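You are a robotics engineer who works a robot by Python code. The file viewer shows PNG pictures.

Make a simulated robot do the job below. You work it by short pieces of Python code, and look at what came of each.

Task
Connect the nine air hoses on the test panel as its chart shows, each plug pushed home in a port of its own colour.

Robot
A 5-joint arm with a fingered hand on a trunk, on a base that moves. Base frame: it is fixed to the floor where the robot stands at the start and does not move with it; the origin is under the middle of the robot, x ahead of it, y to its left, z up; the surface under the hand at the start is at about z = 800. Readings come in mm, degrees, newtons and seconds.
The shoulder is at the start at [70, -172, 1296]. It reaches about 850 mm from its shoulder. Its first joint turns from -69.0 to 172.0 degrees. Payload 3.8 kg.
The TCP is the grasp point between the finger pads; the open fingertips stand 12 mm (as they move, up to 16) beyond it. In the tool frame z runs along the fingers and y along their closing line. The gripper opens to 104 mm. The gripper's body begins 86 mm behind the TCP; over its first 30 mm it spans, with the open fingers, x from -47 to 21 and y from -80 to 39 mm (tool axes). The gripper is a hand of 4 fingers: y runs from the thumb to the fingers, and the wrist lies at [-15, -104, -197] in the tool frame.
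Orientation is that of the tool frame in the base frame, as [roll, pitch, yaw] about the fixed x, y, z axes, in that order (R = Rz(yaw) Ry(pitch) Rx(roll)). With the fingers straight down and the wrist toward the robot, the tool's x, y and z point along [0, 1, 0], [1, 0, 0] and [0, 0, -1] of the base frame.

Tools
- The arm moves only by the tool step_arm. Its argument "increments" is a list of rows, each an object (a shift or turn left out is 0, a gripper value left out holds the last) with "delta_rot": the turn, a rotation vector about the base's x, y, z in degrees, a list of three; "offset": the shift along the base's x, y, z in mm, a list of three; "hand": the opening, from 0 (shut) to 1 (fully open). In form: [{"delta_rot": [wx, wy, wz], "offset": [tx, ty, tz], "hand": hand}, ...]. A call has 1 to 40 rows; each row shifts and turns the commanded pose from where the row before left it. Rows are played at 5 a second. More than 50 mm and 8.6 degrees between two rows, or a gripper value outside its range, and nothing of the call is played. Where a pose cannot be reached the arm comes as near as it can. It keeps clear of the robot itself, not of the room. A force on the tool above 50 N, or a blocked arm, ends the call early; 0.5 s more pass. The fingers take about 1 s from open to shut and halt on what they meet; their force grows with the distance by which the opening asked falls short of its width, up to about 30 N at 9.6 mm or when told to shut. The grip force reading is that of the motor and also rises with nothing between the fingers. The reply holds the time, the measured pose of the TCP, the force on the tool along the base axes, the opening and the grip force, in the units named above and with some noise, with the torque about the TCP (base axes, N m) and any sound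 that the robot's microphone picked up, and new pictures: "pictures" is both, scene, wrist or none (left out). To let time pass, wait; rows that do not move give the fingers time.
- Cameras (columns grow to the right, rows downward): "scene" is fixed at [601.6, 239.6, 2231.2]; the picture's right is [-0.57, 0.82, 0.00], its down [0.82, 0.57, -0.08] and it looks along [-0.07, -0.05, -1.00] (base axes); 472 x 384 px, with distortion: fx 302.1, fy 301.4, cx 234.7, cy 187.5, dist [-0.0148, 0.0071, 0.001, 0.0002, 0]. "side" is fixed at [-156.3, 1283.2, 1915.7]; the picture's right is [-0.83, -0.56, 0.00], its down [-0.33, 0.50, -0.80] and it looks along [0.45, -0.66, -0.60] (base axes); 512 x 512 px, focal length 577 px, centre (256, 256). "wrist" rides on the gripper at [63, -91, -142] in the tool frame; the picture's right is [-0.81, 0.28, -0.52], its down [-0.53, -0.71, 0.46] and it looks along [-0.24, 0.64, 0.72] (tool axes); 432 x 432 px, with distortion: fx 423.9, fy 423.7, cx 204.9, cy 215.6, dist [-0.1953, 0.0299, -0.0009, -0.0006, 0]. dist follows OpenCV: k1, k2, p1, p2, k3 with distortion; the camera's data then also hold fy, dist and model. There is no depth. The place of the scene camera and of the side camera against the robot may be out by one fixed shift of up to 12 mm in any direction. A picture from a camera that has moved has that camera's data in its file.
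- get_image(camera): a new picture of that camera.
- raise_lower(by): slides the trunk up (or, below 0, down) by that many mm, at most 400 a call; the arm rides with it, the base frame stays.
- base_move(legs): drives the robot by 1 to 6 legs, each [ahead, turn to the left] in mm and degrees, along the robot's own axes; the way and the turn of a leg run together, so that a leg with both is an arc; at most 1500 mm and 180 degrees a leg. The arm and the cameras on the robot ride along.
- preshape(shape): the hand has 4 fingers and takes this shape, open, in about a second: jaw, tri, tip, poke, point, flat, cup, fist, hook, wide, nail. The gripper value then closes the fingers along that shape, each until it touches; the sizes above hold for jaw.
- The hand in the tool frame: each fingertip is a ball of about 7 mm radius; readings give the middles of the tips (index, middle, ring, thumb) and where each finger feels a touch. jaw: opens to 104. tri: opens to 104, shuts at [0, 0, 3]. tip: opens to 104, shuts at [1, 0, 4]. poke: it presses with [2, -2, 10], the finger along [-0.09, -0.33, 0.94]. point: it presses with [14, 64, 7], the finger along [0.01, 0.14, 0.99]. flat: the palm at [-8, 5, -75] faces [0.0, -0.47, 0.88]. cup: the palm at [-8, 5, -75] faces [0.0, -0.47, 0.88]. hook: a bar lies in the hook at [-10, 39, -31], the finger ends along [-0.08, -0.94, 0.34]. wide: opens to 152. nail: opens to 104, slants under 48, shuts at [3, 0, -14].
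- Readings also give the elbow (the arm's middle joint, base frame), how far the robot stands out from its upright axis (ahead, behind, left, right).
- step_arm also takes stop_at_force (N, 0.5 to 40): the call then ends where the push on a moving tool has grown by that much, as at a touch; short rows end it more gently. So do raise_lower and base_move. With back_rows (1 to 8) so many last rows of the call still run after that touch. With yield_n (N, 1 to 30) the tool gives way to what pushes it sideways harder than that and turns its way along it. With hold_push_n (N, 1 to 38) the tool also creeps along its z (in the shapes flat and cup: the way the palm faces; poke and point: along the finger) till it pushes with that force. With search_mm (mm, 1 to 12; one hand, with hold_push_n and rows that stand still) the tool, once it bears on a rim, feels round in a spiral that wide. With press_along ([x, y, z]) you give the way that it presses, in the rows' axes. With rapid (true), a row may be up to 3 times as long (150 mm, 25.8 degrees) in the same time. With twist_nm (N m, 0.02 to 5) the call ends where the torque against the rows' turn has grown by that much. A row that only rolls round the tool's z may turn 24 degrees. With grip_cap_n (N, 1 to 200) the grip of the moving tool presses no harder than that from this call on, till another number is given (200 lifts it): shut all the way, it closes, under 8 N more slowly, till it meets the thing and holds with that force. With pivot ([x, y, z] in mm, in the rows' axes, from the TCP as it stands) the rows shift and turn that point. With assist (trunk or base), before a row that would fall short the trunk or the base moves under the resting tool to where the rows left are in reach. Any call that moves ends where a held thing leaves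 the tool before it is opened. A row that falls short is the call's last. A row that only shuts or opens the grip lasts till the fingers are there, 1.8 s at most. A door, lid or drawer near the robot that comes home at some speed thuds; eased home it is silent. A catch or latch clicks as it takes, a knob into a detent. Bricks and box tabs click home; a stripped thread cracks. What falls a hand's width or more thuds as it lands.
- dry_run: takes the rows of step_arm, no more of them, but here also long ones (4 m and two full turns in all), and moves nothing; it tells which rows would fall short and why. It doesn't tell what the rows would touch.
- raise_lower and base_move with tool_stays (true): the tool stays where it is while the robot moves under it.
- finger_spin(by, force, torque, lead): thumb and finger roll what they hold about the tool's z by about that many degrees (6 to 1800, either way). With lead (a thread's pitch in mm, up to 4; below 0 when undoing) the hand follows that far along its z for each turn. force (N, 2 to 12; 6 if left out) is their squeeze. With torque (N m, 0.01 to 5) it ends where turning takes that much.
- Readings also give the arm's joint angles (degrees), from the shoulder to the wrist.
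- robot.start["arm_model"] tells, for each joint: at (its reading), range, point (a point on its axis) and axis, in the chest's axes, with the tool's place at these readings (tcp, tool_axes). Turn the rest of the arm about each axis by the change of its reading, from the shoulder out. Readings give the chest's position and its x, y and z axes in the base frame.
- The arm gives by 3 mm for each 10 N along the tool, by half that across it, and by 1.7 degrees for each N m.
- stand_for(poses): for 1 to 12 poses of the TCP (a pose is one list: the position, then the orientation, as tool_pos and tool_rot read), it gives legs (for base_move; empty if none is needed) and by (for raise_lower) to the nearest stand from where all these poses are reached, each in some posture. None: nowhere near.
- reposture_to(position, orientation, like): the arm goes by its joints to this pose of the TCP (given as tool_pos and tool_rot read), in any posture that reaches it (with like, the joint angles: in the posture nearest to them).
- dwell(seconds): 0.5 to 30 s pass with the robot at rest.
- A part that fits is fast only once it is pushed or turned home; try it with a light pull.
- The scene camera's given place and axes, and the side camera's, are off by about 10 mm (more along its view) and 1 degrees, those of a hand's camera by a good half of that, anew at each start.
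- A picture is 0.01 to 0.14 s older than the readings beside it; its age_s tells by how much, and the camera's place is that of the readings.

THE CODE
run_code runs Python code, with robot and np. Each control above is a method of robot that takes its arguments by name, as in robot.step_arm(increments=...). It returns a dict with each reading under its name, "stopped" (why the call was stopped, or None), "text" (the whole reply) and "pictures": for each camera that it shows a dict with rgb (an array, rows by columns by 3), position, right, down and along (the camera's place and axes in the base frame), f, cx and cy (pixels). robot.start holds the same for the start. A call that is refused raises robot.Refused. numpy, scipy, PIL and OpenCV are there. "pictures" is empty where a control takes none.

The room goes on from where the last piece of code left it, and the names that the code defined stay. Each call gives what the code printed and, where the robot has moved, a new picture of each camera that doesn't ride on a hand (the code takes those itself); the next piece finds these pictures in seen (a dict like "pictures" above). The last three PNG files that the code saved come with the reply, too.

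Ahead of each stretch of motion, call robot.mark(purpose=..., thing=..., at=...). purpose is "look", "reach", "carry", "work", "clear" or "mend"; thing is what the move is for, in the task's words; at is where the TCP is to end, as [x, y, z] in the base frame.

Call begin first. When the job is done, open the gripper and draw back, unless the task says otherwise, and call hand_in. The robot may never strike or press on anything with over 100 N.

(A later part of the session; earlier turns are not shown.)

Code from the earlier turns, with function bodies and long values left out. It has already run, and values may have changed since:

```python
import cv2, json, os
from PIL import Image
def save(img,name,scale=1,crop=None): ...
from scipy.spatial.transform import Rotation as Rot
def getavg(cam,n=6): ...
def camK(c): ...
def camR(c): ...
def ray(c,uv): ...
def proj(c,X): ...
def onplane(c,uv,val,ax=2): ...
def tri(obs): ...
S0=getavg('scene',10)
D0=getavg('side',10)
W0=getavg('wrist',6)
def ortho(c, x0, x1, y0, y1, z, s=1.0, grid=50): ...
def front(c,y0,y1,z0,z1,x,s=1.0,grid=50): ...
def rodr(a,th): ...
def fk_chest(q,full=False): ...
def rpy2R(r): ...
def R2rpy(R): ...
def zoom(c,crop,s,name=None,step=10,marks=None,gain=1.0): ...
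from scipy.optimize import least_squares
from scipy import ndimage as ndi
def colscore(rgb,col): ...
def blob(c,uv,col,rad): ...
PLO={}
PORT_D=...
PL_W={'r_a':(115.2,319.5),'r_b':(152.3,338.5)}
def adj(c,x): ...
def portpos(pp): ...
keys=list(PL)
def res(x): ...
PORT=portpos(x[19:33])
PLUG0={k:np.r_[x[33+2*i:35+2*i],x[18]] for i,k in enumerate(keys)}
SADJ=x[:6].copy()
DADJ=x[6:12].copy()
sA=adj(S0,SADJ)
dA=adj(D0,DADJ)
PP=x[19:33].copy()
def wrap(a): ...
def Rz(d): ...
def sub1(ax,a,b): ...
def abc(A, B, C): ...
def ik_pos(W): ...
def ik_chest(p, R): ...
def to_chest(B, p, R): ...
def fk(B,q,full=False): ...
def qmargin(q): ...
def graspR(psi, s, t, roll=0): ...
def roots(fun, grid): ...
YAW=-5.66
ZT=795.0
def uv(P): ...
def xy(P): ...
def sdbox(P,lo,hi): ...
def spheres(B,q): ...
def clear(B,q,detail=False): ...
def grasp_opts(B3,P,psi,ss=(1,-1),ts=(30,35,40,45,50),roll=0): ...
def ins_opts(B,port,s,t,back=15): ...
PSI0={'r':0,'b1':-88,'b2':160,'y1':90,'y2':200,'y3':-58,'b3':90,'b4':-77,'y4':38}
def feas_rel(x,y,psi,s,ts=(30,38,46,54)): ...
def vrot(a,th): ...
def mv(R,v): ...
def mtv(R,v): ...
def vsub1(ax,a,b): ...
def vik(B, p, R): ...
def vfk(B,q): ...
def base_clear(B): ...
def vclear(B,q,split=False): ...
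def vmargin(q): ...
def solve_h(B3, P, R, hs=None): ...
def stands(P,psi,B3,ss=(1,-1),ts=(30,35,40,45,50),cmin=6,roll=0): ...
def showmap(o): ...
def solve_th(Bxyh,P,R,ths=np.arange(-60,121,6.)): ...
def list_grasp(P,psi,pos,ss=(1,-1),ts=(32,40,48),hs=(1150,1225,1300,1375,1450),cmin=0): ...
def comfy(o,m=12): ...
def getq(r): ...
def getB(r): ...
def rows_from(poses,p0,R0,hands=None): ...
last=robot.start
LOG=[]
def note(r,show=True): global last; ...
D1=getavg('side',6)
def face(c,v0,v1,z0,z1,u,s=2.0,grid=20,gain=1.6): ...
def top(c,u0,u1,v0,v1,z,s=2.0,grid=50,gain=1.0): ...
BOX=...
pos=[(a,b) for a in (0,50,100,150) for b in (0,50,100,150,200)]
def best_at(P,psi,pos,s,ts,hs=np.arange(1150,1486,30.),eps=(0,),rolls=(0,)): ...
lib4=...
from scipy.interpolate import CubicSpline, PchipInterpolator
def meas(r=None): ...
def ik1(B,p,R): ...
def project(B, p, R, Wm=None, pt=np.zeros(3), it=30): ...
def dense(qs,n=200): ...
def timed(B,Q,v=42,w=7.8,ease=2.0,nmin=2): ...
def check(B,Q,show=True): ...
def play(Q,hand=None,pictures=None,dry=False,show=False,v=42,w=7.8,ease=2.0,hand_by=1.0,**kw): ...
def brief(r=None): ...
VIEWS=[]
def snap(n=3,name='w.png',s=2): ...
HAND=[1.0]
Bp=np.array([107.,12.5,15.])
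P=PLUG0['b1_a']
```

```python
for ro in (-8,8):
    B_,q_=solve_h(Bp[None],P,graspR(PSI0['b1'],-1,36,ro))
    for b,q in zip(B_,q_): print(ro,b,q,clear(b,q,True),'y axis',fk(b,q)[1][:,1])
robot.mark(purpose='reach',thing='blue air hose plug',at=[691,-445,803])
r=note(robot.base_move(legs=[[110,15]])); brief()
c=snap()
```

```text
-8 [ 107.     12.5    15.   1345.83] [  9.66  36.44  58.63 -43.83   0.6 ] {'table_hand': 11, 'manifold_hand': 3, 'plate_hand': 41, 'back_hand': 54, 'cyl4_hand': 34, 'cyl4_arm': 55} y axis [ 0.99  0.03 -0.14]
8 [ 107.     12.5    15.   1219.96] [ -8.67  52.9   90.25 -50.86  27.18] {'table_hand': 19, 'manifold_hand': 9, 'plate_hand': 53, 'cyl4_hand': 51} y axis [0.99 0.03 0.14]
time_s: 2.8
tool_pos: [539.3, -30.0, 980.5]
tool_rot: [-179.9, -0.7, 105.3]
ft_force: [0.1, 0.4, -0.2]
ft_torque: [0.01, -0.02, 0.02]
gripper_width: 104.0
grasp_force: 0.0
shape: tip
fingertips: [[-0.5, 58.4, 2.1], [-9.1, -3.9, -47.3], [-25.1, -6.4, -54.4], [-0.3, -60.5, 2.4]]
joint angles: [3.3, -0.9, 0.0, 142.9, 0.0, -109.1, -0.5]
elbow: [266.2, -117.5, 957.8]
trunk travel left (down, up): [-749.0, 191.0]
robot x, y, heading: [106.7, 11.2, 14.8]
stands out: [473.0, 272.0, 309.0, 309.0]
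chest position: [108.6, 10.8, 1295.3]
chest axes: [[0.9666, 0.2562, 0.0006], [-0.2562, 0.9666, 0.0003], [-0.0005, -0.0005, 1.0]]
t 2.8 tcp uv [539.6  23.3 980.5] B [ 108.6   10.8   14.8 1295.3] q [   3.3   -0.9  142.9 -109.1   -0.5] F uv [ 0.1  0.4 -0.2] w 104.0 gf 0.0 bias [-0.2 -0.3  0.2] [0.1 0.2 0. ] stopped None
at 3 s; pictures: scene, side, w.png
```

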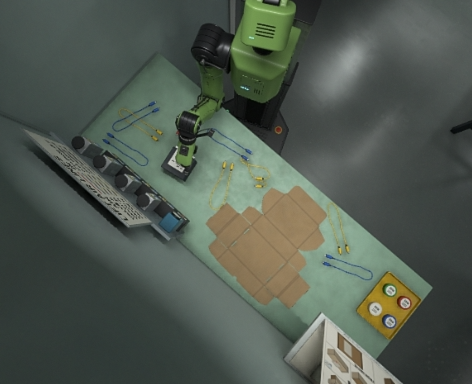

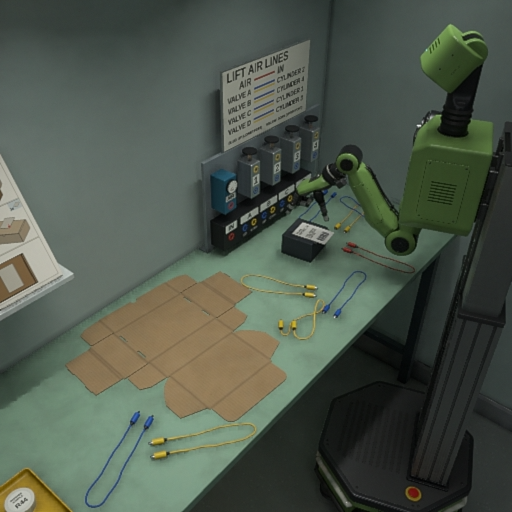

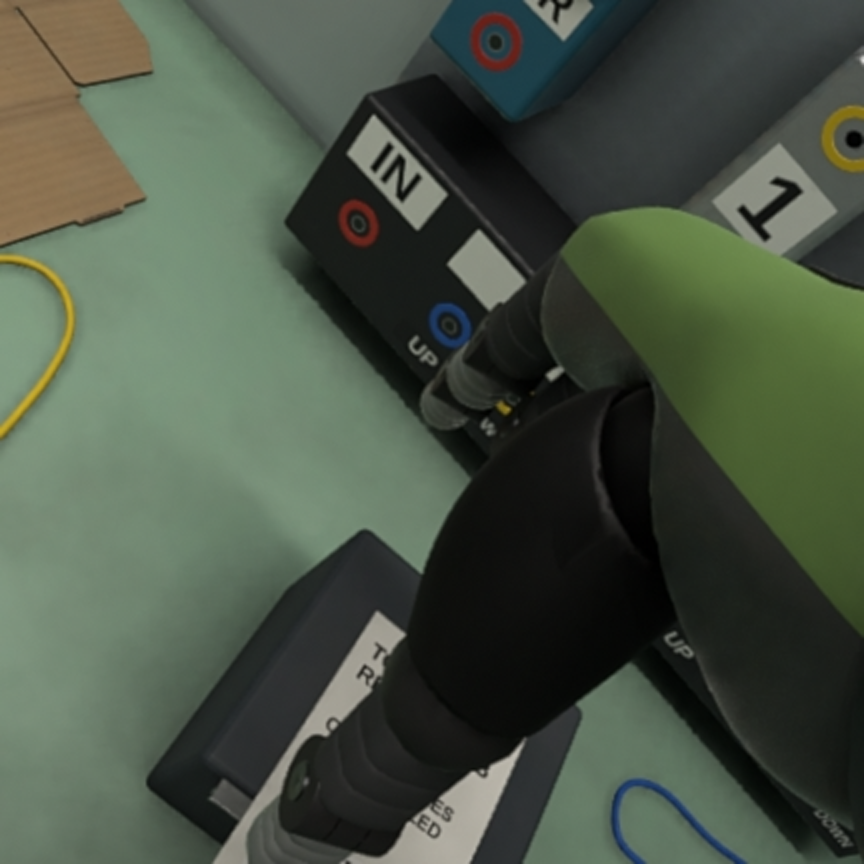

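```python
PIN=np.array([0.5,0,3.5])
def tq(B,P,R,Wm=None):
    q,R2=project(B,np.array(P,float),R,Wm,PIN); return q
B=getB(last); q0=getq(last)
def freeW(R,s,t,wy=1,wa=0.15,wz=0.15):
    # freedom: about the closing line (tilt), about the plug axis (roll), about the third axis (yaw)
    a=R@np.array([s*np.cos(np.radians(t)),0,np.sin(np.radians(t))]); y=R[:,1]; n=np.cross(a,y)
    return wy*np.outer(y,y)+wa*np.outer(a,a)+wz*np.outer(n,n)
def desc(R,s):
    # heading of the plug that this hand pose pinches squarely, tilt, slope of the closing line
    y=R[:,1]; a=np.cross(y,[0,0,1.]); a/=np.linalg.norm(a)
    if s*(a@R[:,0])<0: a=-a
    return np.round([np.degrees(np.arctan2(a[1],a[0])),np.degrees(np.arctan2(a@R[:,2],s*(a@R[:,0]))),np.degrees(np.arcsin(y[2]))],1)
Rg=graspR(PSI0['b1']+2,-1,35,2)
qg=tq(B,P,Rg); print(qg,desc(fk(B,qg)[1],-1),clear(B,qg,True))
qp=tq(B,P+xy([-35,0,60]),Rg); print(qp,desc(fk(B,qp)[1],-1),clear(B,qp,True))
Q=dense([q0,qp]); check(B,Q)
if check(B,Q,False)[0]>12:
    play(Q,hand=30/104); brief(); print(last['fingertips']); c=snap()
```

```text
[ -1.99  43.35  76.74 -43.82  14.03] [-86.6  35.3   2.2] {'table_hand': 20, 'manifold_hand': 6, 'plate_hand': 50, 'cyl4_hand': 43}
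[-15.42  54.76  95.8  -53.52  28.9 ] [-86.8  37.2   4.2] {'manifold_hand': 31, 'wall_arm': 46, 'cyl4_hand': 26}
path: hand clr 19 (at 0.93) arm 48 tcp 27 joint margin 1; tcp uv [[540, 24, 980], [565, -10, 948], [589, -50, 918], [610, -95, 892], [629, -146, 871], [647, -201, 856], [664, -259, 850], [680, -318, 853]] [ 696. -374.  864.]
t 5.8 tcp uv [ 696.5 -373.   863.7] B [ 109.6   11.5   14.9 1296.2] q [-15.5  54.7  95.6 -53.1  29. ] F uv [-0.2 -0.4  0.7] w 32.1 gf 7.0 bias [-0.4 -0.3 -0.2] [0.2 0.  0. ] stopped None
[[1.4, 18.9, 3.2], [-9.1, -3.9, -47.3], [-24.9, -6.9, -56.2], [-0.9, -21.0, 2.0]]
at 6 s; pictures: scene, side, w.png
```

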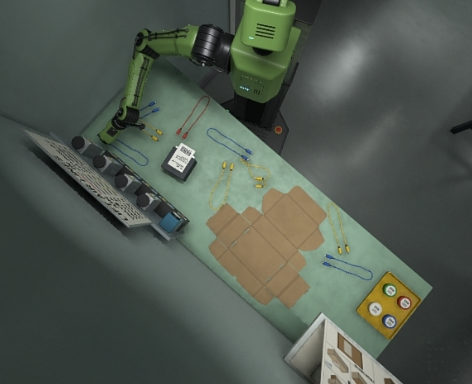

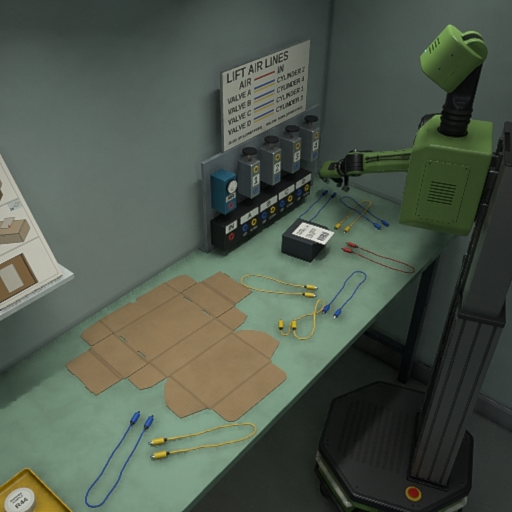

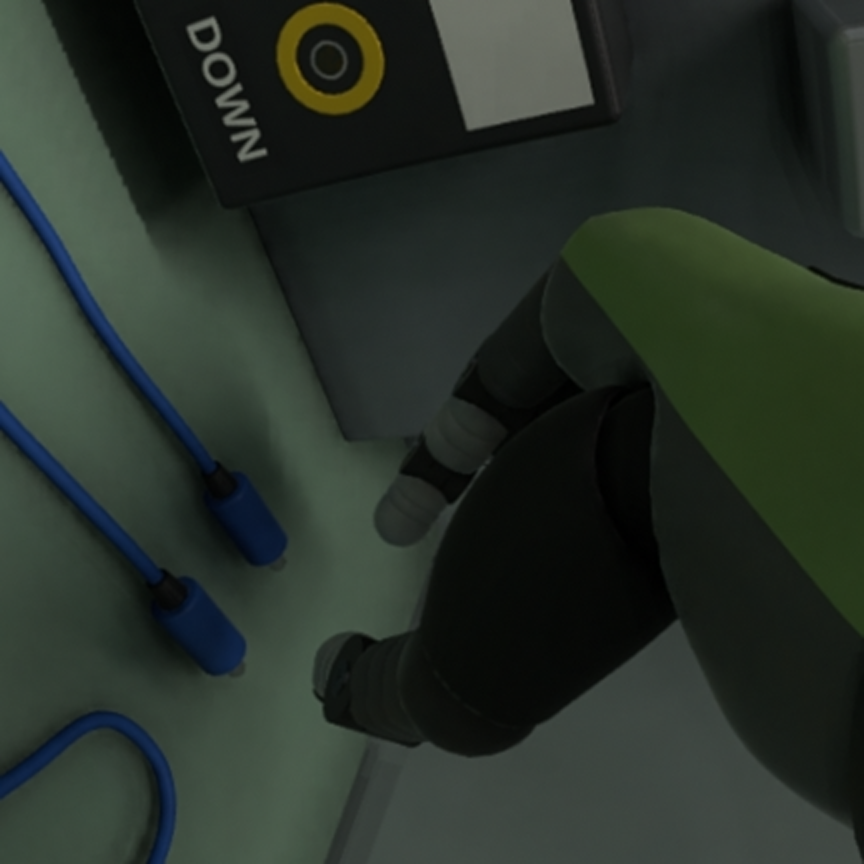

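```python
c=VIEWS[-1]; p,R=meas()
tips=np.array(last['fingertips'])@R.T+p
zoom(c,(130,0,200,70),12,'a.png',gain=2.2,marks=[proj(c,PORT['Dy'])])
zoom(c,(60,215,230,365),6,'b.png',gain=2.5,marks=list(proj(c,tips[[0,3]]))+[proj(c,PLUG0['b1_a']),proj(c,PLUG0['b1_b'])])
c1=VIEWS[-2]; zoom(c1,(150,0,432,190),4,'c.png',20,gain=1.5,marks=[proj(c1,PORT[k]) for k in ('IN','AIR','Ab','1y')])
```

```text
at 6 s; pictures: a.png, b.png, c.png
```

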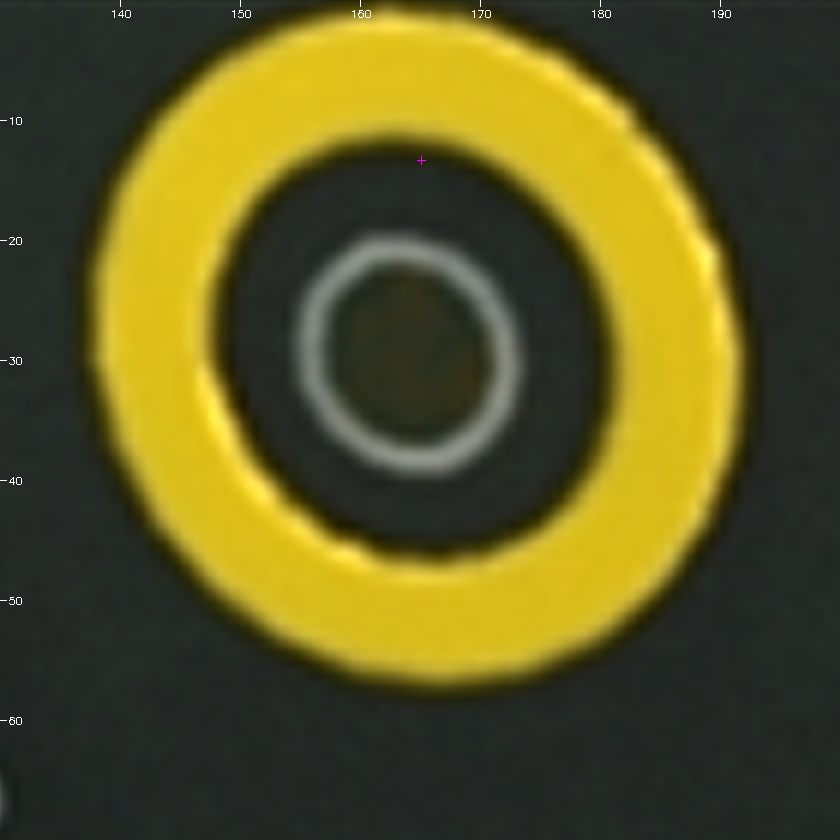

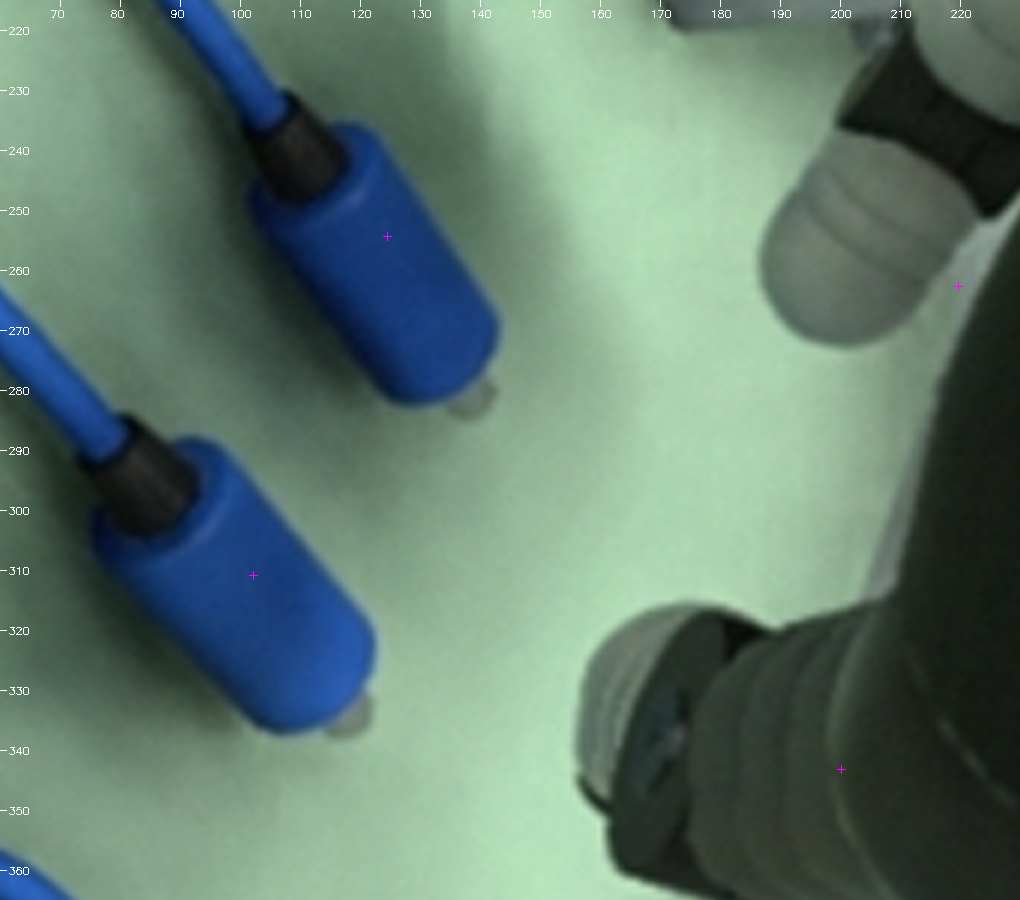

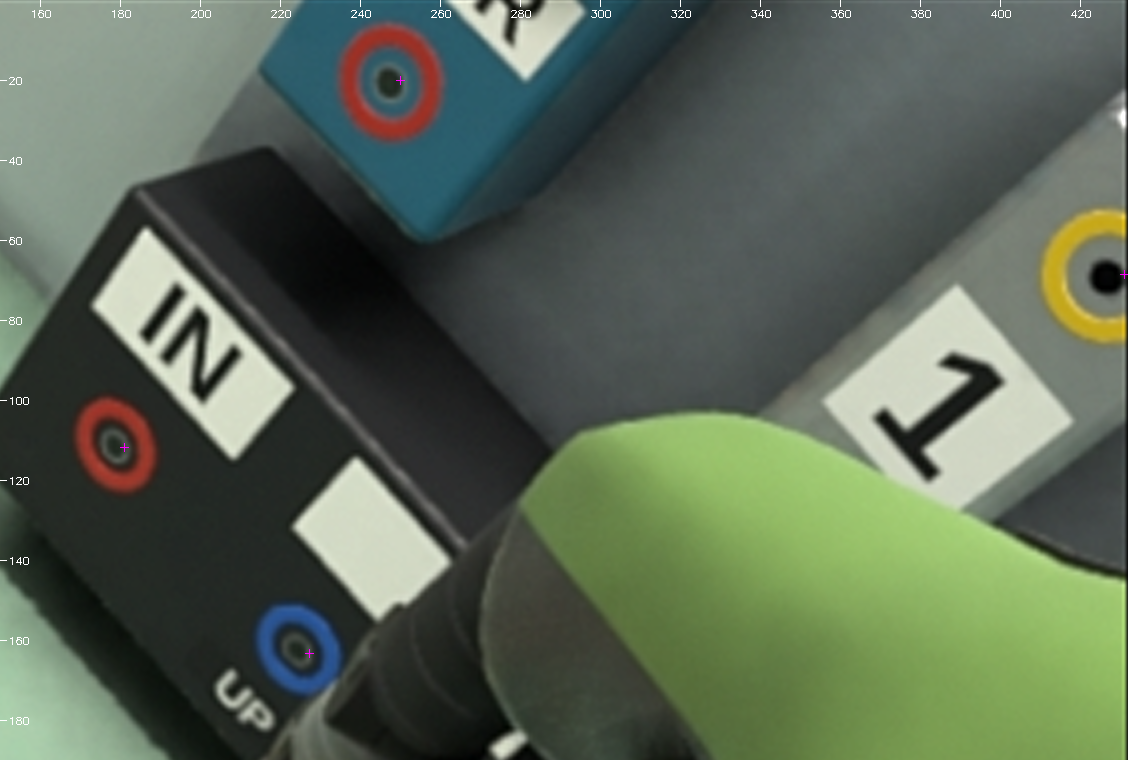

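```python
lib5=r'''
PCOL=lambda k:'r' if k in('IN','AIR') else k[-1]
def sample(img,uvs): return ndi.map_coordinates(img,[uvs[...,1],uvs[...,0]],order=1,mode='constant',cval=np.nan)
def ringfit(c,X0,col,search=12,R_out=13.0,R_in=8.4):
    # fit the coloured ring in the panel plane; returns centre pixel, ring radius over range, number of edge points
    s=ndi.gaussian_filter(colscore(c['rgb'],col),0.6); V=xy([0,1,0]); Z=np.array([0,0,1.]); U=xy([1,0,0])
    ang=np.linspace(0,2*np.pi,48,endpoint=False); dirs=np.cos(ang)[:,None]*V+np.sin(ang)[:,None]*Z
    g=np.arange(-search,search+0.1,1.0); off=(g[:,None,None]*V+g[None,:,None]*Z).reshape(-1,3)
    def val(r): return sample(s,proj(c,(X0+off[:,None]+dirs[None]*r).reshape(-1,3))).reshape(len(off),-1)
    sc=np.nansum(val(10.7)-np.maximum(val(15.5),val(6)),1); X=X0+off[np.argmax(sc)]; rad=R_out
    for it in range(3):
        rr=np.arange(9.5,17,0.1); prof=sample(s,proj(c,(X+dirs[:,None]*rr[None,:,None]).reshape(-1,3))).reshape(48,-1); pts=[]
        hi=np.nanpercentile(prof[:,8:16].mean(1),80) if np.isfinite(prof[:,8:16].mean(1)).any() else 0
        if not hi>12: return None
        for k in range(48):
            pr=prof[k]
            if np.isnan(pr[:55]).any(): continue
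            h=pr[5:22].max(); lo=np.nanmin(pr[40:])
            if h<0.7*hi or h-lo<0.6*hi: continue
            j0=5+np.argmax(pr[5:22]); j=j0+np.argmax(pr[j0:]<(h+lo)/2)
            if j>j0: pts.append(np.array([np.cos(ang[k]),np.sin(ang[k])])*(rr[j-1]+0.1*(pr[j-1]-(h+lo)/2)/(pr[j-1]-pr[j])))
        if len(pts)<16: return None
        pts=np.array(pts); f=least_squares(lambda x:np.linalg.norm(pts-x[:2],axis=1)-x[2],[0,0,13],loss='cauchy',f_scale=0.2)
        X=X+f.x[0]*V+f.x[1]*Z; rad=f.x[2]
    n=int((np.abs(f.fun)<0.4).sum())
    return dict(px=proj(c,X),X=X,rad=rad,ang=rad/np.linalg.norm(X-c['position']),n=n)
def wcam(c,m=None,d=None):
    # wrist picture with the fitted mount m (tool axes) and pose correction d
    m=MOUNT if m is None else m; c2=dict(c); R=c['R']; Rm=R@Rot.from_rotvec(np.radians(m[3:6])).as_matrix()@R.T
    c2['position']=c['position']+R@m[:3]
    for k in('right','down','along'): c2[k]=Rm@c[k]
    if d is not None:
        Rd=Rot.from_rotvec(np.radians(d[3:6])).as_matrix(); c2['position']=c['p']+Rd@(c2['position']-c['p'])+d[:3]
        for k in('right','down','along'): c2[k]=Rd@c2[k]
    return c2
def find_rings(c,names=None,search=10,nmin=22):
    cc=wcam(c); out={}
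    for k,X in PORT.items():
        if names is not None and k not in names: continue
        Xc=(X-cc['position'])@camR(cc)
        if Xc[2]<30 or np.hypot(Xc[0],Xc[1])>0.85*Xc[2]: continue
        px=proj(cc,X)
        if not(-8<px[0]<440 and -8<px[1]<440): continue
        f=ringfit(cc,X,PCOL(k),search)
        if f and f['n']>=nmin: out[k]=f
    return out
'''
exec(lib5); MOUNT=np.zeros(6)
import warnings; warnings.filterwarnings('ignore')
for c in VIEWS:
    c['rings']=find_rings(c); print({k:(f['px'].round(1).tolist(),round(f['rad'],2),f['n']) for k,f in c['rings'].items()})
    print(c['R'].T@(c['position']-c['p']))
VIEWS[0]['pl']=PL_W; VIEWS[1]['pl']={}; VIEWS[2]['pl']={'b1_a':(122.6,259.3),'b1_b':(99.0,312.5)}
def BA(usetips=None,show=True):
    global SADJ,DADJ,MOUNT,PORT,PLUG0,ZP,XBA,sA,dA,RR,PP,YAW
    Vs=[c for c in VIEWS if c.get('rings') or c.get('pl')]; nk=len(keys); o=34+2*nk
    def res(x):
        s=adj(S0,x[:6]);d=adj(D0,x[6:12]);zt=x[18];pp=portpos(x[19:33]); r=[x[:3]/12,x[3:6]/0.8,x[6:9]/12,x[9:12]/0.8,x[12:15]/5,x[15:18]/0.6,[(zt-807)/10,(x[26]-x[20])/1]]
        X=np.c_[x[34:o].reshape(-1,2),np.full(nk,zt)]; wS=np.array([0.4 if k!='r_b' else 3 for k in keys])[:,None]
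        r+=[((proj(s,X)-np.array([PLO[k][0] for k in keys]))/wS).ravel(),((proj(d,X)-np.array([PLO[k][1] for k in keys]))/0.5).ravel()]
        r.append(((proj(d,np.array([pp[k] for k in PORT_D]))-np.array(list(PORT_D.values())))/0.3).ravel())
        for i,c in enumerate(Vs):
            dd=x[o+6*i:o+6*i+6]; w=wcam(c,x[12:18],dd); r+=[dd[:3]/0.6,dd[3:]/0.12]
            for k,f in c.get('rings',{}).items():
                r.append((proj(w,pp[k])-f['px'])/(0.4 if f['n']>38 else 1)); r.append([(x[33]/np.linalg.norm(pp[k]-w['position'])-f['ang'])*424/(0.25 if f['n']>38 else 1)])
            for k,px in c.get('pl',{}).items(): r.append((proj(w,X[keys.index(k)])-px)/0.8)
        if usetips:
            c=VIEWS[0]; w=wcam(c,x[12:18])
            for Xt,px,sg in usetips: r.append((proj(w,c['p']+c['R']@np.array(Xt))-px)/sg)
        return np.concatenate(r)
    x0=np.r_[SADJ,DADJ,MOUNT,PLUG0['r_a'][2],PP,13,np.array([PLUG0[k][:2] for k in keys]).ravel(),np.zeros(6*len(Vs))]
    sol=least_squares(res,x0,loss='soft_l1',x_scale='jac'); x=sol.x; sd=np.sqrt(np.diag(np.linalg.inv(sol.jac.T@sol.jac)))
    SADJ,DADJ,MOUNT,ZP,PP,RR=x[:6],x[6:12],x[12:18],x[18],x[19:33],x[33]; PORT=portpos(PP); sA=adj(S0,SADJ); dA=adj(D0,DADJ)
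    PLUG0={k:np.r_[x[34+2*i:36+2*i],ZP] for i,k in enumerate(keys)}
    if show: print('cost',sol.cost,'\nmount',MOUNT,sd[12:18],'\nplug z',ZP,sd[18],'ring',RR,'\npanel',PP,'\n sd',sd[19:33],'\n',SADJ,DADJ,'\nviews',x[o:].reshape(-1,6))
BA()
c=VIEWS[-1]; w=wcam(c); print('tips',proj(w,tips[[0,3]]), 'open index',proj(w,c['p']+c['R']@[0.3,58.2,2.6]))
```

```text
{'Ab': ([127.8, 2.5], np.float64(12.33), 27), 'Ay': ([159.6, 27.2], np.float64(12.28), 48), 'Bb': ([196.9, 56.6], np.float64(12.22), 48), 'By': ([228.2, 82.1], np.float64(12.28), 48), '2b': ([305.8, 16.2], np.float64(11.73), 48), 'Cb': ([264.2, 112.0], np.float64(12.26), 48), '3b': ([385.1, 89.3], np.float64(11.82), 48)}
[  64.08  -89.36 -138.33]
{'IN': ([178.7, 111.2], np.float64(12.04), 48), 'AIR': ([247.4, 20.7], np.float64(11.7), 48), 'Ab': ([224.5, 162.4], np.float64(12.14), 40), '1y': ([426.8, 69.3], np.float64(11.61), 27)}
[  63.86  -89.41 -141.07]
{'Dy': ([164.2, 29.3], np.float64(11.55), 38)}
[  64.92  -90.15 -140.8 ]
cost 29.649127877709994 
mount [-2.11 -3.3  -4.71 -0.09 -0.23  0.13] [3.66 4.41 3.76 0.34 0.24 0.35] 
plug z 801.4004691140057 4.066639672319952 ring 12.145137789800645 
panel [  -5.79  748.77  143.89  862.9    67.64  100.66   46.24  748.43   23.3   110.86  980.72 1057.4   144.13  980.63] 
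 sd [0.24 5.24 4.63 3.9  0.69 0.56 0.5  5.26 4.14 0.71 3.48 3.27 4.52 3.55] 
 [ 4.71 -3.49 -6.19  0.55 -0.22  0.64] [ 4.41 17.89  7.72 -0.53  0.34 -0.05] 
views [[ 0.02  0.02  0.06  0.04 -0.02 -0.01]
 [-0.08 -0.11 -0.08 -0.03  0.02 -0.01]
 [ 0.04  0.07  0.03 -0.02  0.    0.02]]
tips [[210.12 258.2 ]
 [190.27 335.91]] open index [232.33 200.02]
at 6 s; pictures: none, as the robot has not moved
```

```python
zoom(VIEWS[1],(195,160,285,240),10,'a.png',gain=2.2)
TIPOBS=[([0.3,58.2,2.6],(221.3,203.5),3),([0.7,21.5,3.2],(200.5,259.0),3),([-0.6,-22.5,2.2],(173,332),4)]
BA(TIPOBS)
c=VIEWS[-1]; w=wcam(c); print([proj(w,c['p']+c['R']@np.array(t[0])) for t in TIPOBS])
for c in VIEWS:
    r=c['read']; pf,Rf=fk(getB(r),getq(r)); print('cam in tool',c['R'].T@(c['position']-c['p']),'in fk',Rf.T@(c['position']-pf),np.degrees(Rot.from_matrix(c['R'].T@camR(c)).as_rotvec()),np.degrees(Rot.from_matrix(Rf.T@camR(c)).as_rotvec()))
for i in range(3): print(robot.get_image(camera='wrist')['pictures']['wrist']['position'])
```

```text
cost 32.9594041558113 
mount [-6.99 -1.31 -9.43 -0.17 -0.06 -0.29] [1.33 1.9  2.91 0.3  0.22 0.26] 
plug z 805.7352646137984 3.3361266712427056 ring 12.10888843890316 
panel [  -5.72  750.6   142.01  868.81   67.42  100.37   46.06  750.34   21.28  110.46  986.12 1062.43  141.9   986.04] 
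 sd [0.23 3.76 3.53 2.34 0.65 0.52 0.49 3.76 3.05 0.67 2.04 1.97 3.35 2.19] 
 [ 6.24 -5.61 -4.37  0.52 -0.26  0.73] [ 4.98 11.66  9.63 -0.52  0.26  0.04] 
views [[ 0.14  0.13  0.08  0.05 -0.04  0.  ]
 [-0.18 -0.09 -0.15 -0.03  0.04 -0.  ]
 [ 0.02 -0.05  0.06 -0.02  0.    0.01]]
[array([221.02, 204.42]), array([199.83, 258.95]), array([172.97, 342.86])]
cam in tool [  64.08  -89.36 -138.33] in fk [  62.87  -88.62 -139.37] [-33.55  48.1  142.55] [-33.38  48.13 142.57]
cam in tool [  63.86  -89.41 -141.07] in fk [  63.34  -89.2  -141.74] [-33.45  48.32 142.51] [-33.23  48.09 142.63]
cam in tool [  64.92  -90.15 -140.8 ] in fk [  64.39  -90.62 -140.64] [-33.58  48.13 142.53] [-33.38  48.21 142.58]
[ 553.3 -309.1  930.4]
[ 553.3 -309.1  930.4]
[ 553.3 -309.1  930.4]
at 6 s; pictures: a.png
```

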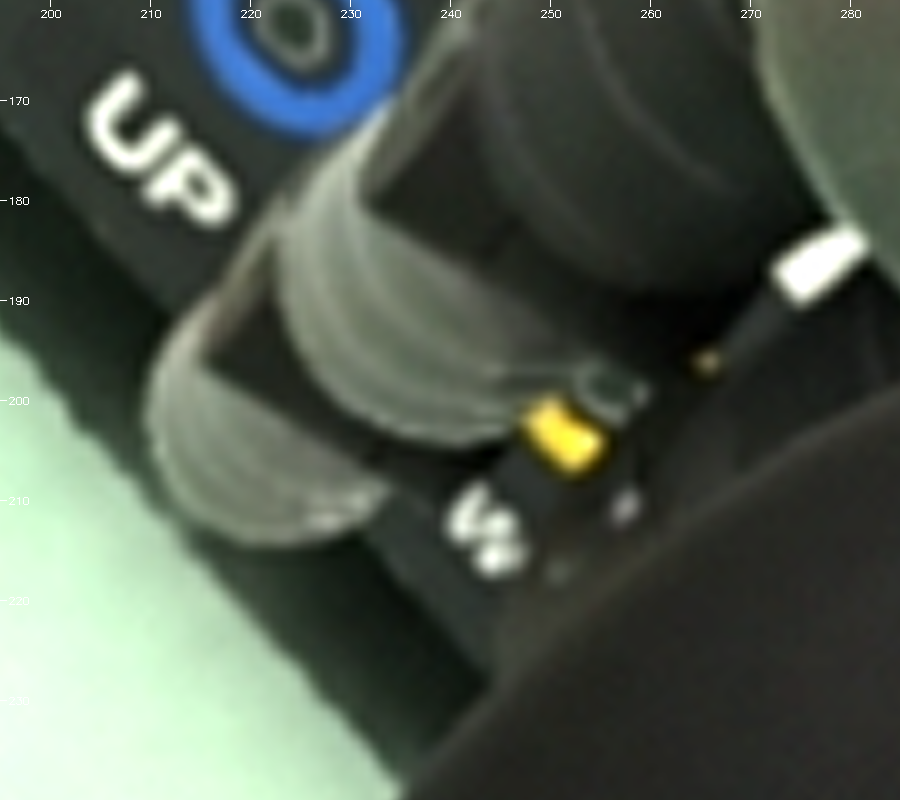

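```python
lib6=r'''
CAM_P=np.array([63.6,-89.7,-140.6]); CAM_R=Rot.from_rotvec(np.radians([-33.43,48.16,142.56])).as_matrix()
def fused(r,c=None):
    p,R=meas(r); pf,Rf=fk(getB(r),getq(r)); ps=[p,p,pf]; Rs=[R,R,Rf]
    if c is not None:
        Rc=camR(c)@CAM_R.T; Rs.append(Rc)
    Rm=Rot.from_matrix(np.array(Rs)).mean().as_matrix()
    if c is not None: ps.append(c['position']-Rm@CAM_P)
    return np.mean(ps,0),Rm
def fixview(c):
    if 'raw' not in c: c['raw']={k:c[k] for k in('position','right','down','along')}
    c['p'],c['R']=fused(c['read'],c['raw']); c['position']=c['p']+c['R']@CAM_P; M=c['R']@CAM_R
    c['right'],c['down'],c['along']=M[:,0],M[:,1],M[:,2]; return c
def snap(n=3,name='w.png',s=2,gain=1.4):
    c=getavg('wrist',n); c['read']=LOG[-1]; fixview(c); VIEWS.append(c); c['rings']={}; c['pl']={}
    if name: save(np.clip(c['rgb']*gain,0,255).astype(np.uint8),name,s)
    return c
GEO=dict(r=7.0,h=13.0)
def perp(a):
    e=np.cross(a,[0.3,0.5,0.81]); e/=np.linalg.norm(e); return e,np.cross(a,e)
def plug_pts(X,a,r=None,h=None,n=40):
    r=r or GEO['r']; h=h or GEO['h']; e1,e2=perp(a); an=np.linspace(0,2*np.pi,n,endpoint=False); ring=np.cos(an)[:,None]*e1+np.sin(an)[:,None]*e2
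    return np.vstack([X+a*s*(h-d)+ring*(r-e) for s in(1,-1) for d,e in((0,1.3),(0.4,0.4),(1.3,0))])
def hull(px): return cv2.convexHull(px.astype(np.float32))[:,0].astype(float)
def resample(H,n):
    Hc=np.vstack([H,H[:1]]); s=np.r_[0,np.cumsum(np.linalg.norm(np.diff(Hc,axis=0),axis=1))]; f=lambda t:np.c_[np.interp(t%s[-1],s,Hc[:,0]),np.interp(t%s[-1],s,Hc[:,1])]
    t=np.linspace(0,s[-1],n,endpoint=False); P=f(t); T=f(t+1)-f(t-1); N=np.c_[T[:,1],-T[:,0]]; N/=np.linalg.norm(N,axis=1,keepdims=True)
    if ((P-P.mean(0))*N).sum()<0: N=-N
    return P,N
def chroma(c,col):
    a=ndi.gaussian_filter(c['rgb'].astype(float),(0.5,0.5,0)); s=colscore(a,col); return s/(a.max(2)+12)
def fit_plug(c,col,pose,x0,prior,wins=(6,4,2.5,2),name=None,geo=False,mask=None):
    # pose(x)->(X,a) in the frame of camera c; prior(x)->residuals
    sc=chroma(c,col); x=np.array(x0,float)
    pts=(lambda x:plug_pts(*pose(x),x[-2],x[-1])) if geo else (lambda x:plug_pts(*pose(x)))
    for win in wins:
        P,N=resample(hull(proj(c,pts(x))),90); tt=np.arange(-win-1.5,win+1.51,0.25); pr=sample(sc,P[:,None]+N[:,None]*tt[None,:,None]); E=[];NN=[]
        prc=np.stack([sample(c['rgb'][...,k].astype(float),P[:,None]+N[:,None]*tt[None,:,None]) for k in range(3)],-1)
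        for i in range(len(P)):
            if np.isnan(pr[i]).any(): continue
            d=pr[i,:-12]-pr[i,12:]; j=np.argmax(d*np.exp(-0.5*(tt[6:-6]/(1.5*win))**2))
            if d[j]<0.2 or pr[i,j]<0.25: continue
            seg=prc[i,j:j+13]; dv=seg[0]-seg[-1]; al=np.clip((seg-seg[-1])@dv/(dv@dv),0,1); t=tt[j]+(al.sum()-0.5)*0.25
            e=P[i]+N[i]*t
            if mask is not None and mask(e): continue
            E.append(e); NN.append(N[i])
        if len(E)<10: return None
        E=np.array(E); NN=np.array(NN)
        f=least_squares(lambda x:np.r_[((proj(c,pts(x))@NN.T).max(0)-(E*NN).sum(1))/0.7,prior(x)],x,loss=lambda z:robust(z,len(E)),diff_step=None); x=f.x
    e=f.fun[:len(E)]*0.7; good=np.abs(e)<1.0
    try: sd=np.sqrt(np.diag(np.linalg.inv(f.jac.T@f.jac)))
    except Exception: sd=x*0
    if name: draw_plug(c,*pose(x),name,E,good)
    return dict(x=x,sd=sd,n=int(good.sum()),N=len(E),rms=float(np.sqrt((e[good]**2).mean())),X=pose(x)[0],a=pose(x)[1],E=E,good=good)
def robust(z,n):
    r=np.stack([np.log1p(z),1/(1+z),-1/(1+z)**2]); r[0,n:]=z[n:]; r[1,n:]=1; r[2,n:]=0; return r
def draw_plug(c,X,a,name,E=None,good=None,half=55,s=6,extra=(),gain=1.8):
    m=proj(c,X); x0,y0=int(m[0]-half),int(m[1]-half); im=zoom(c,(x0,y0,x0+2*half,y0+2*half),s,None,20,gain=gain).copy(); T=lambda p:np.round((np.array(p)-[x0,y0])*s).astype(np.int32)
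    cv2.polylines(im,[T(hull(proj(c,plug_pts(X,a))))],True,(255,255,255),1)
    e1,e2=perp(a); an=np.linspace(0,6.283,24); ring=np.cos(an)[:,None]*e1+np.sin(an)[:,None]*e2; h=GEO['h']
    cv2.polylines(im,[T(hull(proj(c,np.vstack([X+a*d+ring*r for d,r in NOSE]))))],True,(0,255,255),1)
    cv2.polylines(im,[T(hull(proj(c,np.vstack([X-a*h+ring*4,X-a*(h+8)+ring*3]))))],True,(255,128,0),1)
    if E is not None:
        for e,g in zip(E,good): cv2.circle(im,tuple(int(v) for v in T(e)),2,(0,255,0) if g else (255,0,255),-1)
    for Xe in extra: cv2.drawMarker(im,tuple(int(v) for v in T(proj(c,Xe))),(255,0,255),cv2.MARKER_CROSS,14,1)
    if isinstance(name,str): Image.fromarray(im).save(name)
    return im
NOSE=[(13,2.7),(19,2.7),(20.5,2.0),(21.5,0.5)]
def hv(psi,el=0): return np.array([np.cos(np.radians(psi))*np.cos(np.radians(el)),np.sin(np.radians(psi))*np.cos(np.radians(el)),np.sin(np.radians(el))])
def coarse(c,col,pose,cands):
    sc=np.clip(chroma(c,col),0,0.5)-0.22; best=None
    for x in cands:
        H=hull(proj(c,plug_pts(*pose(x),n=10))); lo=np.floor(H.min(0)).astype(int); hi=np.ceil(H.max(0)).astype(int)+1
        if lo.min()<0 or hi.max()>432: continue
        m=np.zeros((hi[1]-lo[1],hi[0]-lo[0]),np.uint8); cv2.fillConvexPoly(m,np.round(H-lo).astype(np.int32),1); v=(sc[lo[1]:hi[1],lo[0]:hi[0]]*m).sum()
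        if best is None or v>best[0]: best=(v,x)
    return best[1]
def table_plug(c,col,X0,psi0,name=None,zsd=1.0,rng=10,geo=False,dpsi=15,z0=None):
    w=wcam(c); z0=ZP if z0 is None else z0; pose=lambda x:(np.array(x[:3]),hv(x[3]))
    g=np.arange(-rng,rng+.1,2.5); x0=coarse(w,col,pose,[[X0[0]+i,X0[1]+j,z0,psi0+k] for i in g for j in g for k in np.arange(-dpsi,dpsi+1,7.5)])
    if geo: x0=list(x0)+[7,13]
    return fit_plug(w,col,pose,x0,lambda x:[(x[2]-z0)/zsd],name=name,geo=geo)
'''
exec(lib6)
for c in VIEWS: fixview(c)
TIPOBS=[([0.3,58.2,2.6],(222.3,202),3),([0.7,21.5,3.2],(200.5,259.0),3),([-0.6,-22.5,2.2],(173,338),5)]
ims=[]
for c,k,psi in ((VIEWS[0],'r_a',0),(VIEWS[0],'r_b',0),(VIEWS[2],'b1_a',-88),(VIEWS[2],'b1_b',-88)):
    f=table_plug(c,k[0],PLUG0[k],psi,geo=True,zsd=0.01); print(k,f['x'],f['sd'],f['n'],f['N'],f['rms']); c['pl'][k]=proj(wcam(c),f['X'])
    ims.append(draw_plug(wcam(c),f['X'],f['a'],None,f['E'],f['good'],half=42))
save(np.vstack([np.hstack(ims[:2]),np.hstack(ims[2:])]),'a.png')
BA(TIPOBS)
```

```text
r_a [ 454.24 -162.47  805.74    1.44    6.84   12.97] [0.26 0.08 0.01 0.81 0.16 0.29] 82 90 0.20567631844622117
r_b [ 455.25 -198.54  805.74    1.58    6.88   13.01] [0.2  0.08 0.01 0.88 0.17 0.24] 83 90 0.1842461200416467
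b1_a [ 694.43 -453.91  805.74  -86.68    6.9    13.76] [0.08 0.17 0.01 0.59 0.1  0.2 ] 77 77 0.12635147636317767
b1_b [ 657.97 -455.72  805.74  -86.94    6.89   13.78] [0.09 0.16 0.01 0.41 0.05 0.18] 77 77 0.12169407642910696
cost 30.778881663426727 
mount [-5.43 -1.4  -8.47 -0.04 -0.22 -0.1 ] [1.35 1.74 2.8  0.29 0.22 0.25] 
plug z 806.1338293867342 3.2724812028577595 ring 12.076805233908201 
panel [  -5.58  748.8   138.95  868.1    67.09  100.27   46.    748.52   19.21  110.53  985.49 1061.38  139.21  984.89] 
 sd [0.23 3.55 3.47 2.28 0.64 0.5  0.48 3.55 3.03 0.66 1.99 1.92 3.29 2.14] 
 [ 4.78 -4.74 -6.85  0.46 -0.21  0.84] [ 4.24  8.25  5.99 -0.59  0.31  0.11] 
views [[ 0.05  0.03 -0.15  0.03  0.02 -0.01]
 [-0.06 -0.04  0.16 -0.01 -0.02  0.  ]
 [-0.01  0.01 -0.01 -0.03  0.01  0.01]]
at 6 s; pictures: a.png
```

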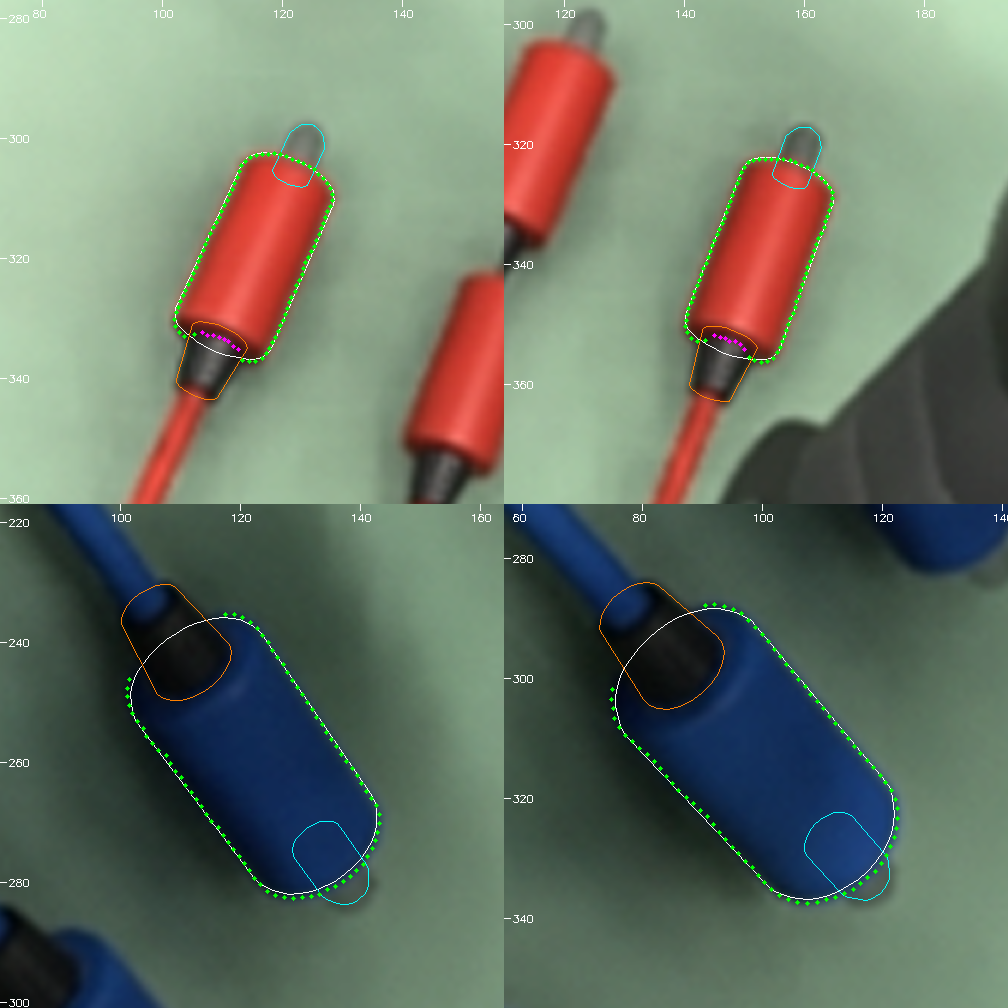

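```python
def plug_pts(X,a,r=None,h=None,n=40):
    r=r or GEO['r']; h=h or GEO['h']; e1,e2=perp(a); an=np.linspace(0,2*np.pi,n,endpoint=False); ring=np.cos(an)[:,None]*e1+np.sin(an)[:,None]*e2
    return np.vstack([X+a*s*(h-d)+ring*(r-e) for s in(1,-1) for d,e in((0,0.6),(0.6,0))])
GEO.update(r=6.9,h=13.05)
def setbox():
    global YAW,ZT
    YAW=PP[0]; ZT=ZP-7; du=PP[1]-747; dv=PP[2]-144; dz=PP[3]-862
    b={'table':([235,-485,760],[900,1300,ZT]),'back':([835,-600,0],[1200,1500,3000]),'wall':([-2000,-900,0],[2000,-487,3000]),'shelf':([690,800,700],[900,1400,1400])}
    s={'manifold':([746.5,-294,822],[900,177,918]),'plate':([822,-355,700],[900,205,1130]),'printer':([518,-83,700],[644,35,868]),'label':([491,-85,858],[520,-5,869]),'air':([746.5,117,956],[830,171,1078]),'gauge':([733,120,1020],[750,168,1068])}
    for i in range(4):
        vc=24.6-110*i; s[f'cyl{i+1}']=([746.5,vc-23,956],[830,vc+23,1078]); s[f'cap{i+1}']=([755,vc-27,1078],[815,vc+27,1120])
    for k,(lo,hi) in s.items(): b[k]=(np.array(lo)+[du,dv,dz],np.array(hi)+[du,dv,dz])
    BOX.clear(); BOX.update(b)
setbox()
c=VIEWS[-1]; f=table_plug(c,'b',PLUG0['b1_a'],-87); print(f['x'],uv(f['X']))
print('manifold corners',[uv(c_['position']+ray(c_,px)*((PP[1]-uv(c_['position'])[0])/uv(ray(c_,px))[0])) for c_ in [wcam(c)] for px in ((111,104),(308,61))],BOX['manifold'])
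def cart(B,pts,Rs,Wm=None,n=14):
    # smooth Cartesian path of the pinch point through pts, hand orientation blended and kept on the manifold
    from scipy.spatial.transform import Slerp
    pts=np.array(pts,float); d=np.r_[0,np.cumsum(np.linalg.norm(np.diff(pts,axis=0),axis=1)+1e-3)]; tt=np.linspace(0,d[-1],n)
    Pp=PchipInterpolator(d,pts)(tt); Rr=Slerp(d,Rot.from_matrix(np.array(Rs)))(tt).as_matrix()
    qs=[project(B,p,R,Wm,PIN)[0] for p,R in zip(Pp,Rr)]
    if any(q is None for q in qs): return None
    return CubicSpline(tt,np.array(qs))(np.linspace(0,d[-1],120))
def now():
    B=getB(last); q=getq(last); p,R=fk(B,q); pm,Rm=fused(last); return B,q,p+R@PIN,R,pm-p
B,q0,pin,R0,bias=now(); Xg=f['X']+f['a']*1.5-bias; Rg=graspR(f['x'][3],-1,35,1.5)
qg,Rg=project(B,Xg,Rg,freeW(Rg,-1,35,1,0.3,0.3),PIN); print(desc(Rg,-1),clear(B,qg,True))
Q=cart(B,[pin,Xg+[-3,0,24],Xg+[0,0,6]],[R0,Rg,Rg]); Q[0]=q0; check(B,Q)
r=play(Q,hand=28/104,v=18,stop_at_force=4); brief(); print(last['fingertips']); c=snap(gain=2)
```

```text
[ 692.3  -452.75  805.91  -87.01] [ 733.06 -383.24  805.91]
manifold corners [array([ 748.8 , -300.75,  829.96]), array([ 748.8 , -301.12,  922.53])] (array([ 748.3 , -299.05,  828.1 ]), array([901.8 , 171.95, 924.1 ]))
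[-87.1  36.2   1.7] {'table_hand': 20, 'manifold_hand': 9, 'plate_hand': 49, 'cyl4_hand': 45}
path: hand clr 9 (at 0.89) arm 51 tcp 16 joint margin 48; tcp uv [[696, -374, 864], [705, -376, 860], [713, -379, 855], [719, -381, 850], [724, -382, 844], [728, -383, 838], [731, -383, 831], [732, -383, 823]] [ 733. -383.  815.]
t 8.9 tcp uv [ 732.6 -382.9  815.3] B [ 109.6   11.4   14.9 1296.2] q [ -1.9  44.6  77.4 -45.7  14.4] F uv [-0.3  0.7 -0.6] w 28.7 gf 0.1 bias [-0.3  0.3 -0.7] [ 0.1 -0.  -0. ] stopped None
[[1.2, 21.2, 3.9], [-9.1, -3.9, -47.3], [-24.5, -6.4, -55.3], [-0.1, -22.6, 2.6]]
at 9 s; pictures: scene, side, w.png
```

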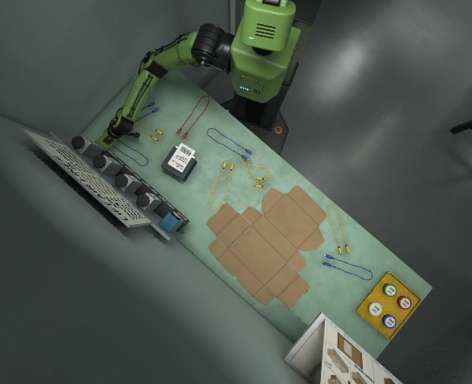

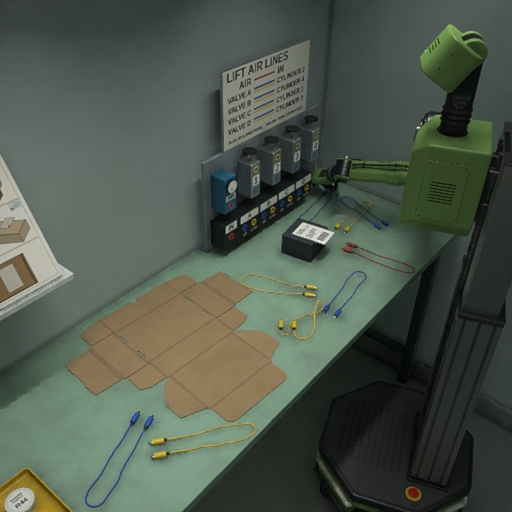

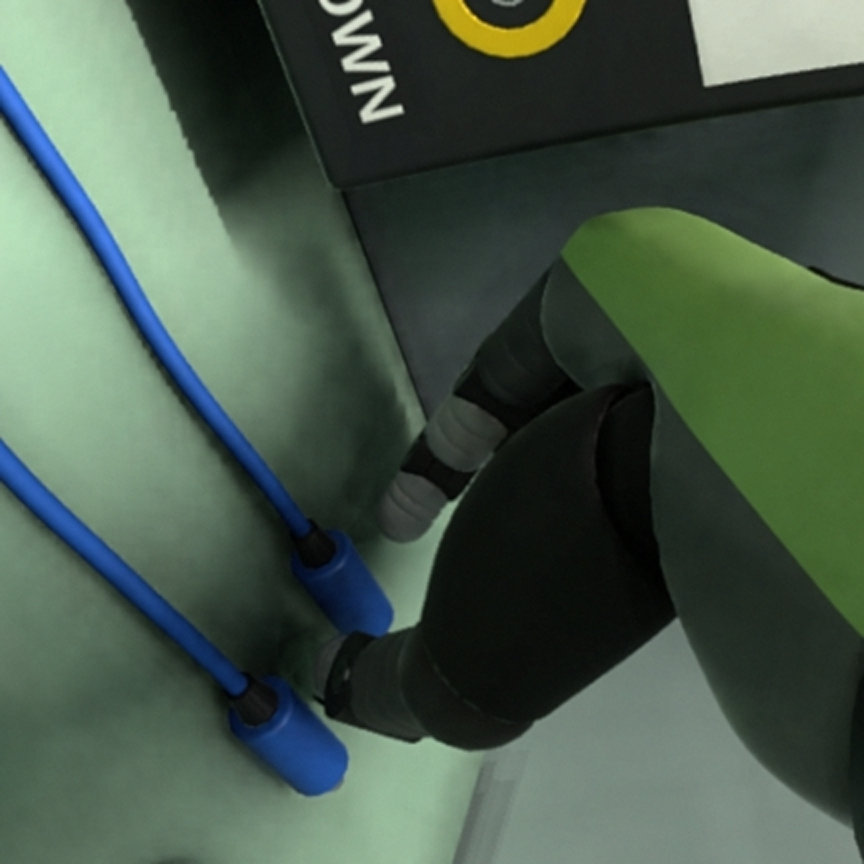

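```python
c=VIEWS[-1]
for k in('b1_a','b1_b'):
    f=table_plug(c,'b',PLUG0[k],-87,name=k+'.png'); c['pl'][k]=proj(wcam(c),f['X']); print(k,f['x'],f['n'],f['N'],f['rms'])
    f0=table_plug(VIEWS[-2],'b',PLUG0[k],-87); VIEWS[-2]['pl'][k]=proj(wcam(VIEWS[-2]),f0['X'])
    print('tri',tri([(wcam(v),v['pl'][k]) for v in VIEWS[-2:]]))
c['rings']=find_rings(c,nmin=16); print(c['rings'])
BA(TIPOBS); setbox()
B,q0,pin,R0,bias=now(); print('plug',PLUG0['b1_a'],'pinch',pin+bias,'in tool',R0.T@(PLUG0['b1_a']-pin-bias))
```

```text
b1_a [ 691.92 -452.18  805.83  -83.74] 41 57 0.44945444681226315
tri (array([ 693.44, -454.04,  804.61]), [array([-0.2,  0.2]), array([ 0.3, -0.2])])
b1_b [ 655.68 -454.05  805.68  -87.18] 76 76 0.2959054386969799
tri (array([ 655.88, -454.1 ,  805.89]), [array([-0.5,  0.2]), array([ 0.7, -0.3])])
{}
cost 30.981060573020564 
mount [-5.52 -1.47 -8.89  0.02 -0.18 -0.13] [1.25 1.71 2.56 0.26 0.21 0.23] 
plug z 806.1031565063233 2.5599048442440844 ring 12.073259649225571 
panel [  -5.6   748.37  139.29  868.19   67.08  100.24   45.98  748.12   19.52  110.47  985.55 1061.46  139.49  985.01] 
 sd [0.22 3.12 3.42 2.13 0.62 0.45 0.47 3.17 2.97 0.62 1.89 1.85 3.26 2.04] 
 [ 4.82 -5.06 -7.11  0.47 -0.2   0.83] [ 4.1   8.13  6.26 -0.57  0.31  0.11] 
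views [[ 0.05  0.   -0.14  0.03  0.02 -0.02]
 [-0.06 -0.02  0.15 -0.   -0.02  0.  ]
 [-0.11  0.11 -0.15 -0.02  0.01  0.02]
 [ 0.1  -0.09  0.15 -0.    0.    0.  ]]
plug [ 691.83 -452.17  806.1 ] pinch [ 692.16 -454.19  812.44] in tool [ 5.38 -0.44  3.88]
at 9 s; pictures: b1_a.png, b1_b.png
```

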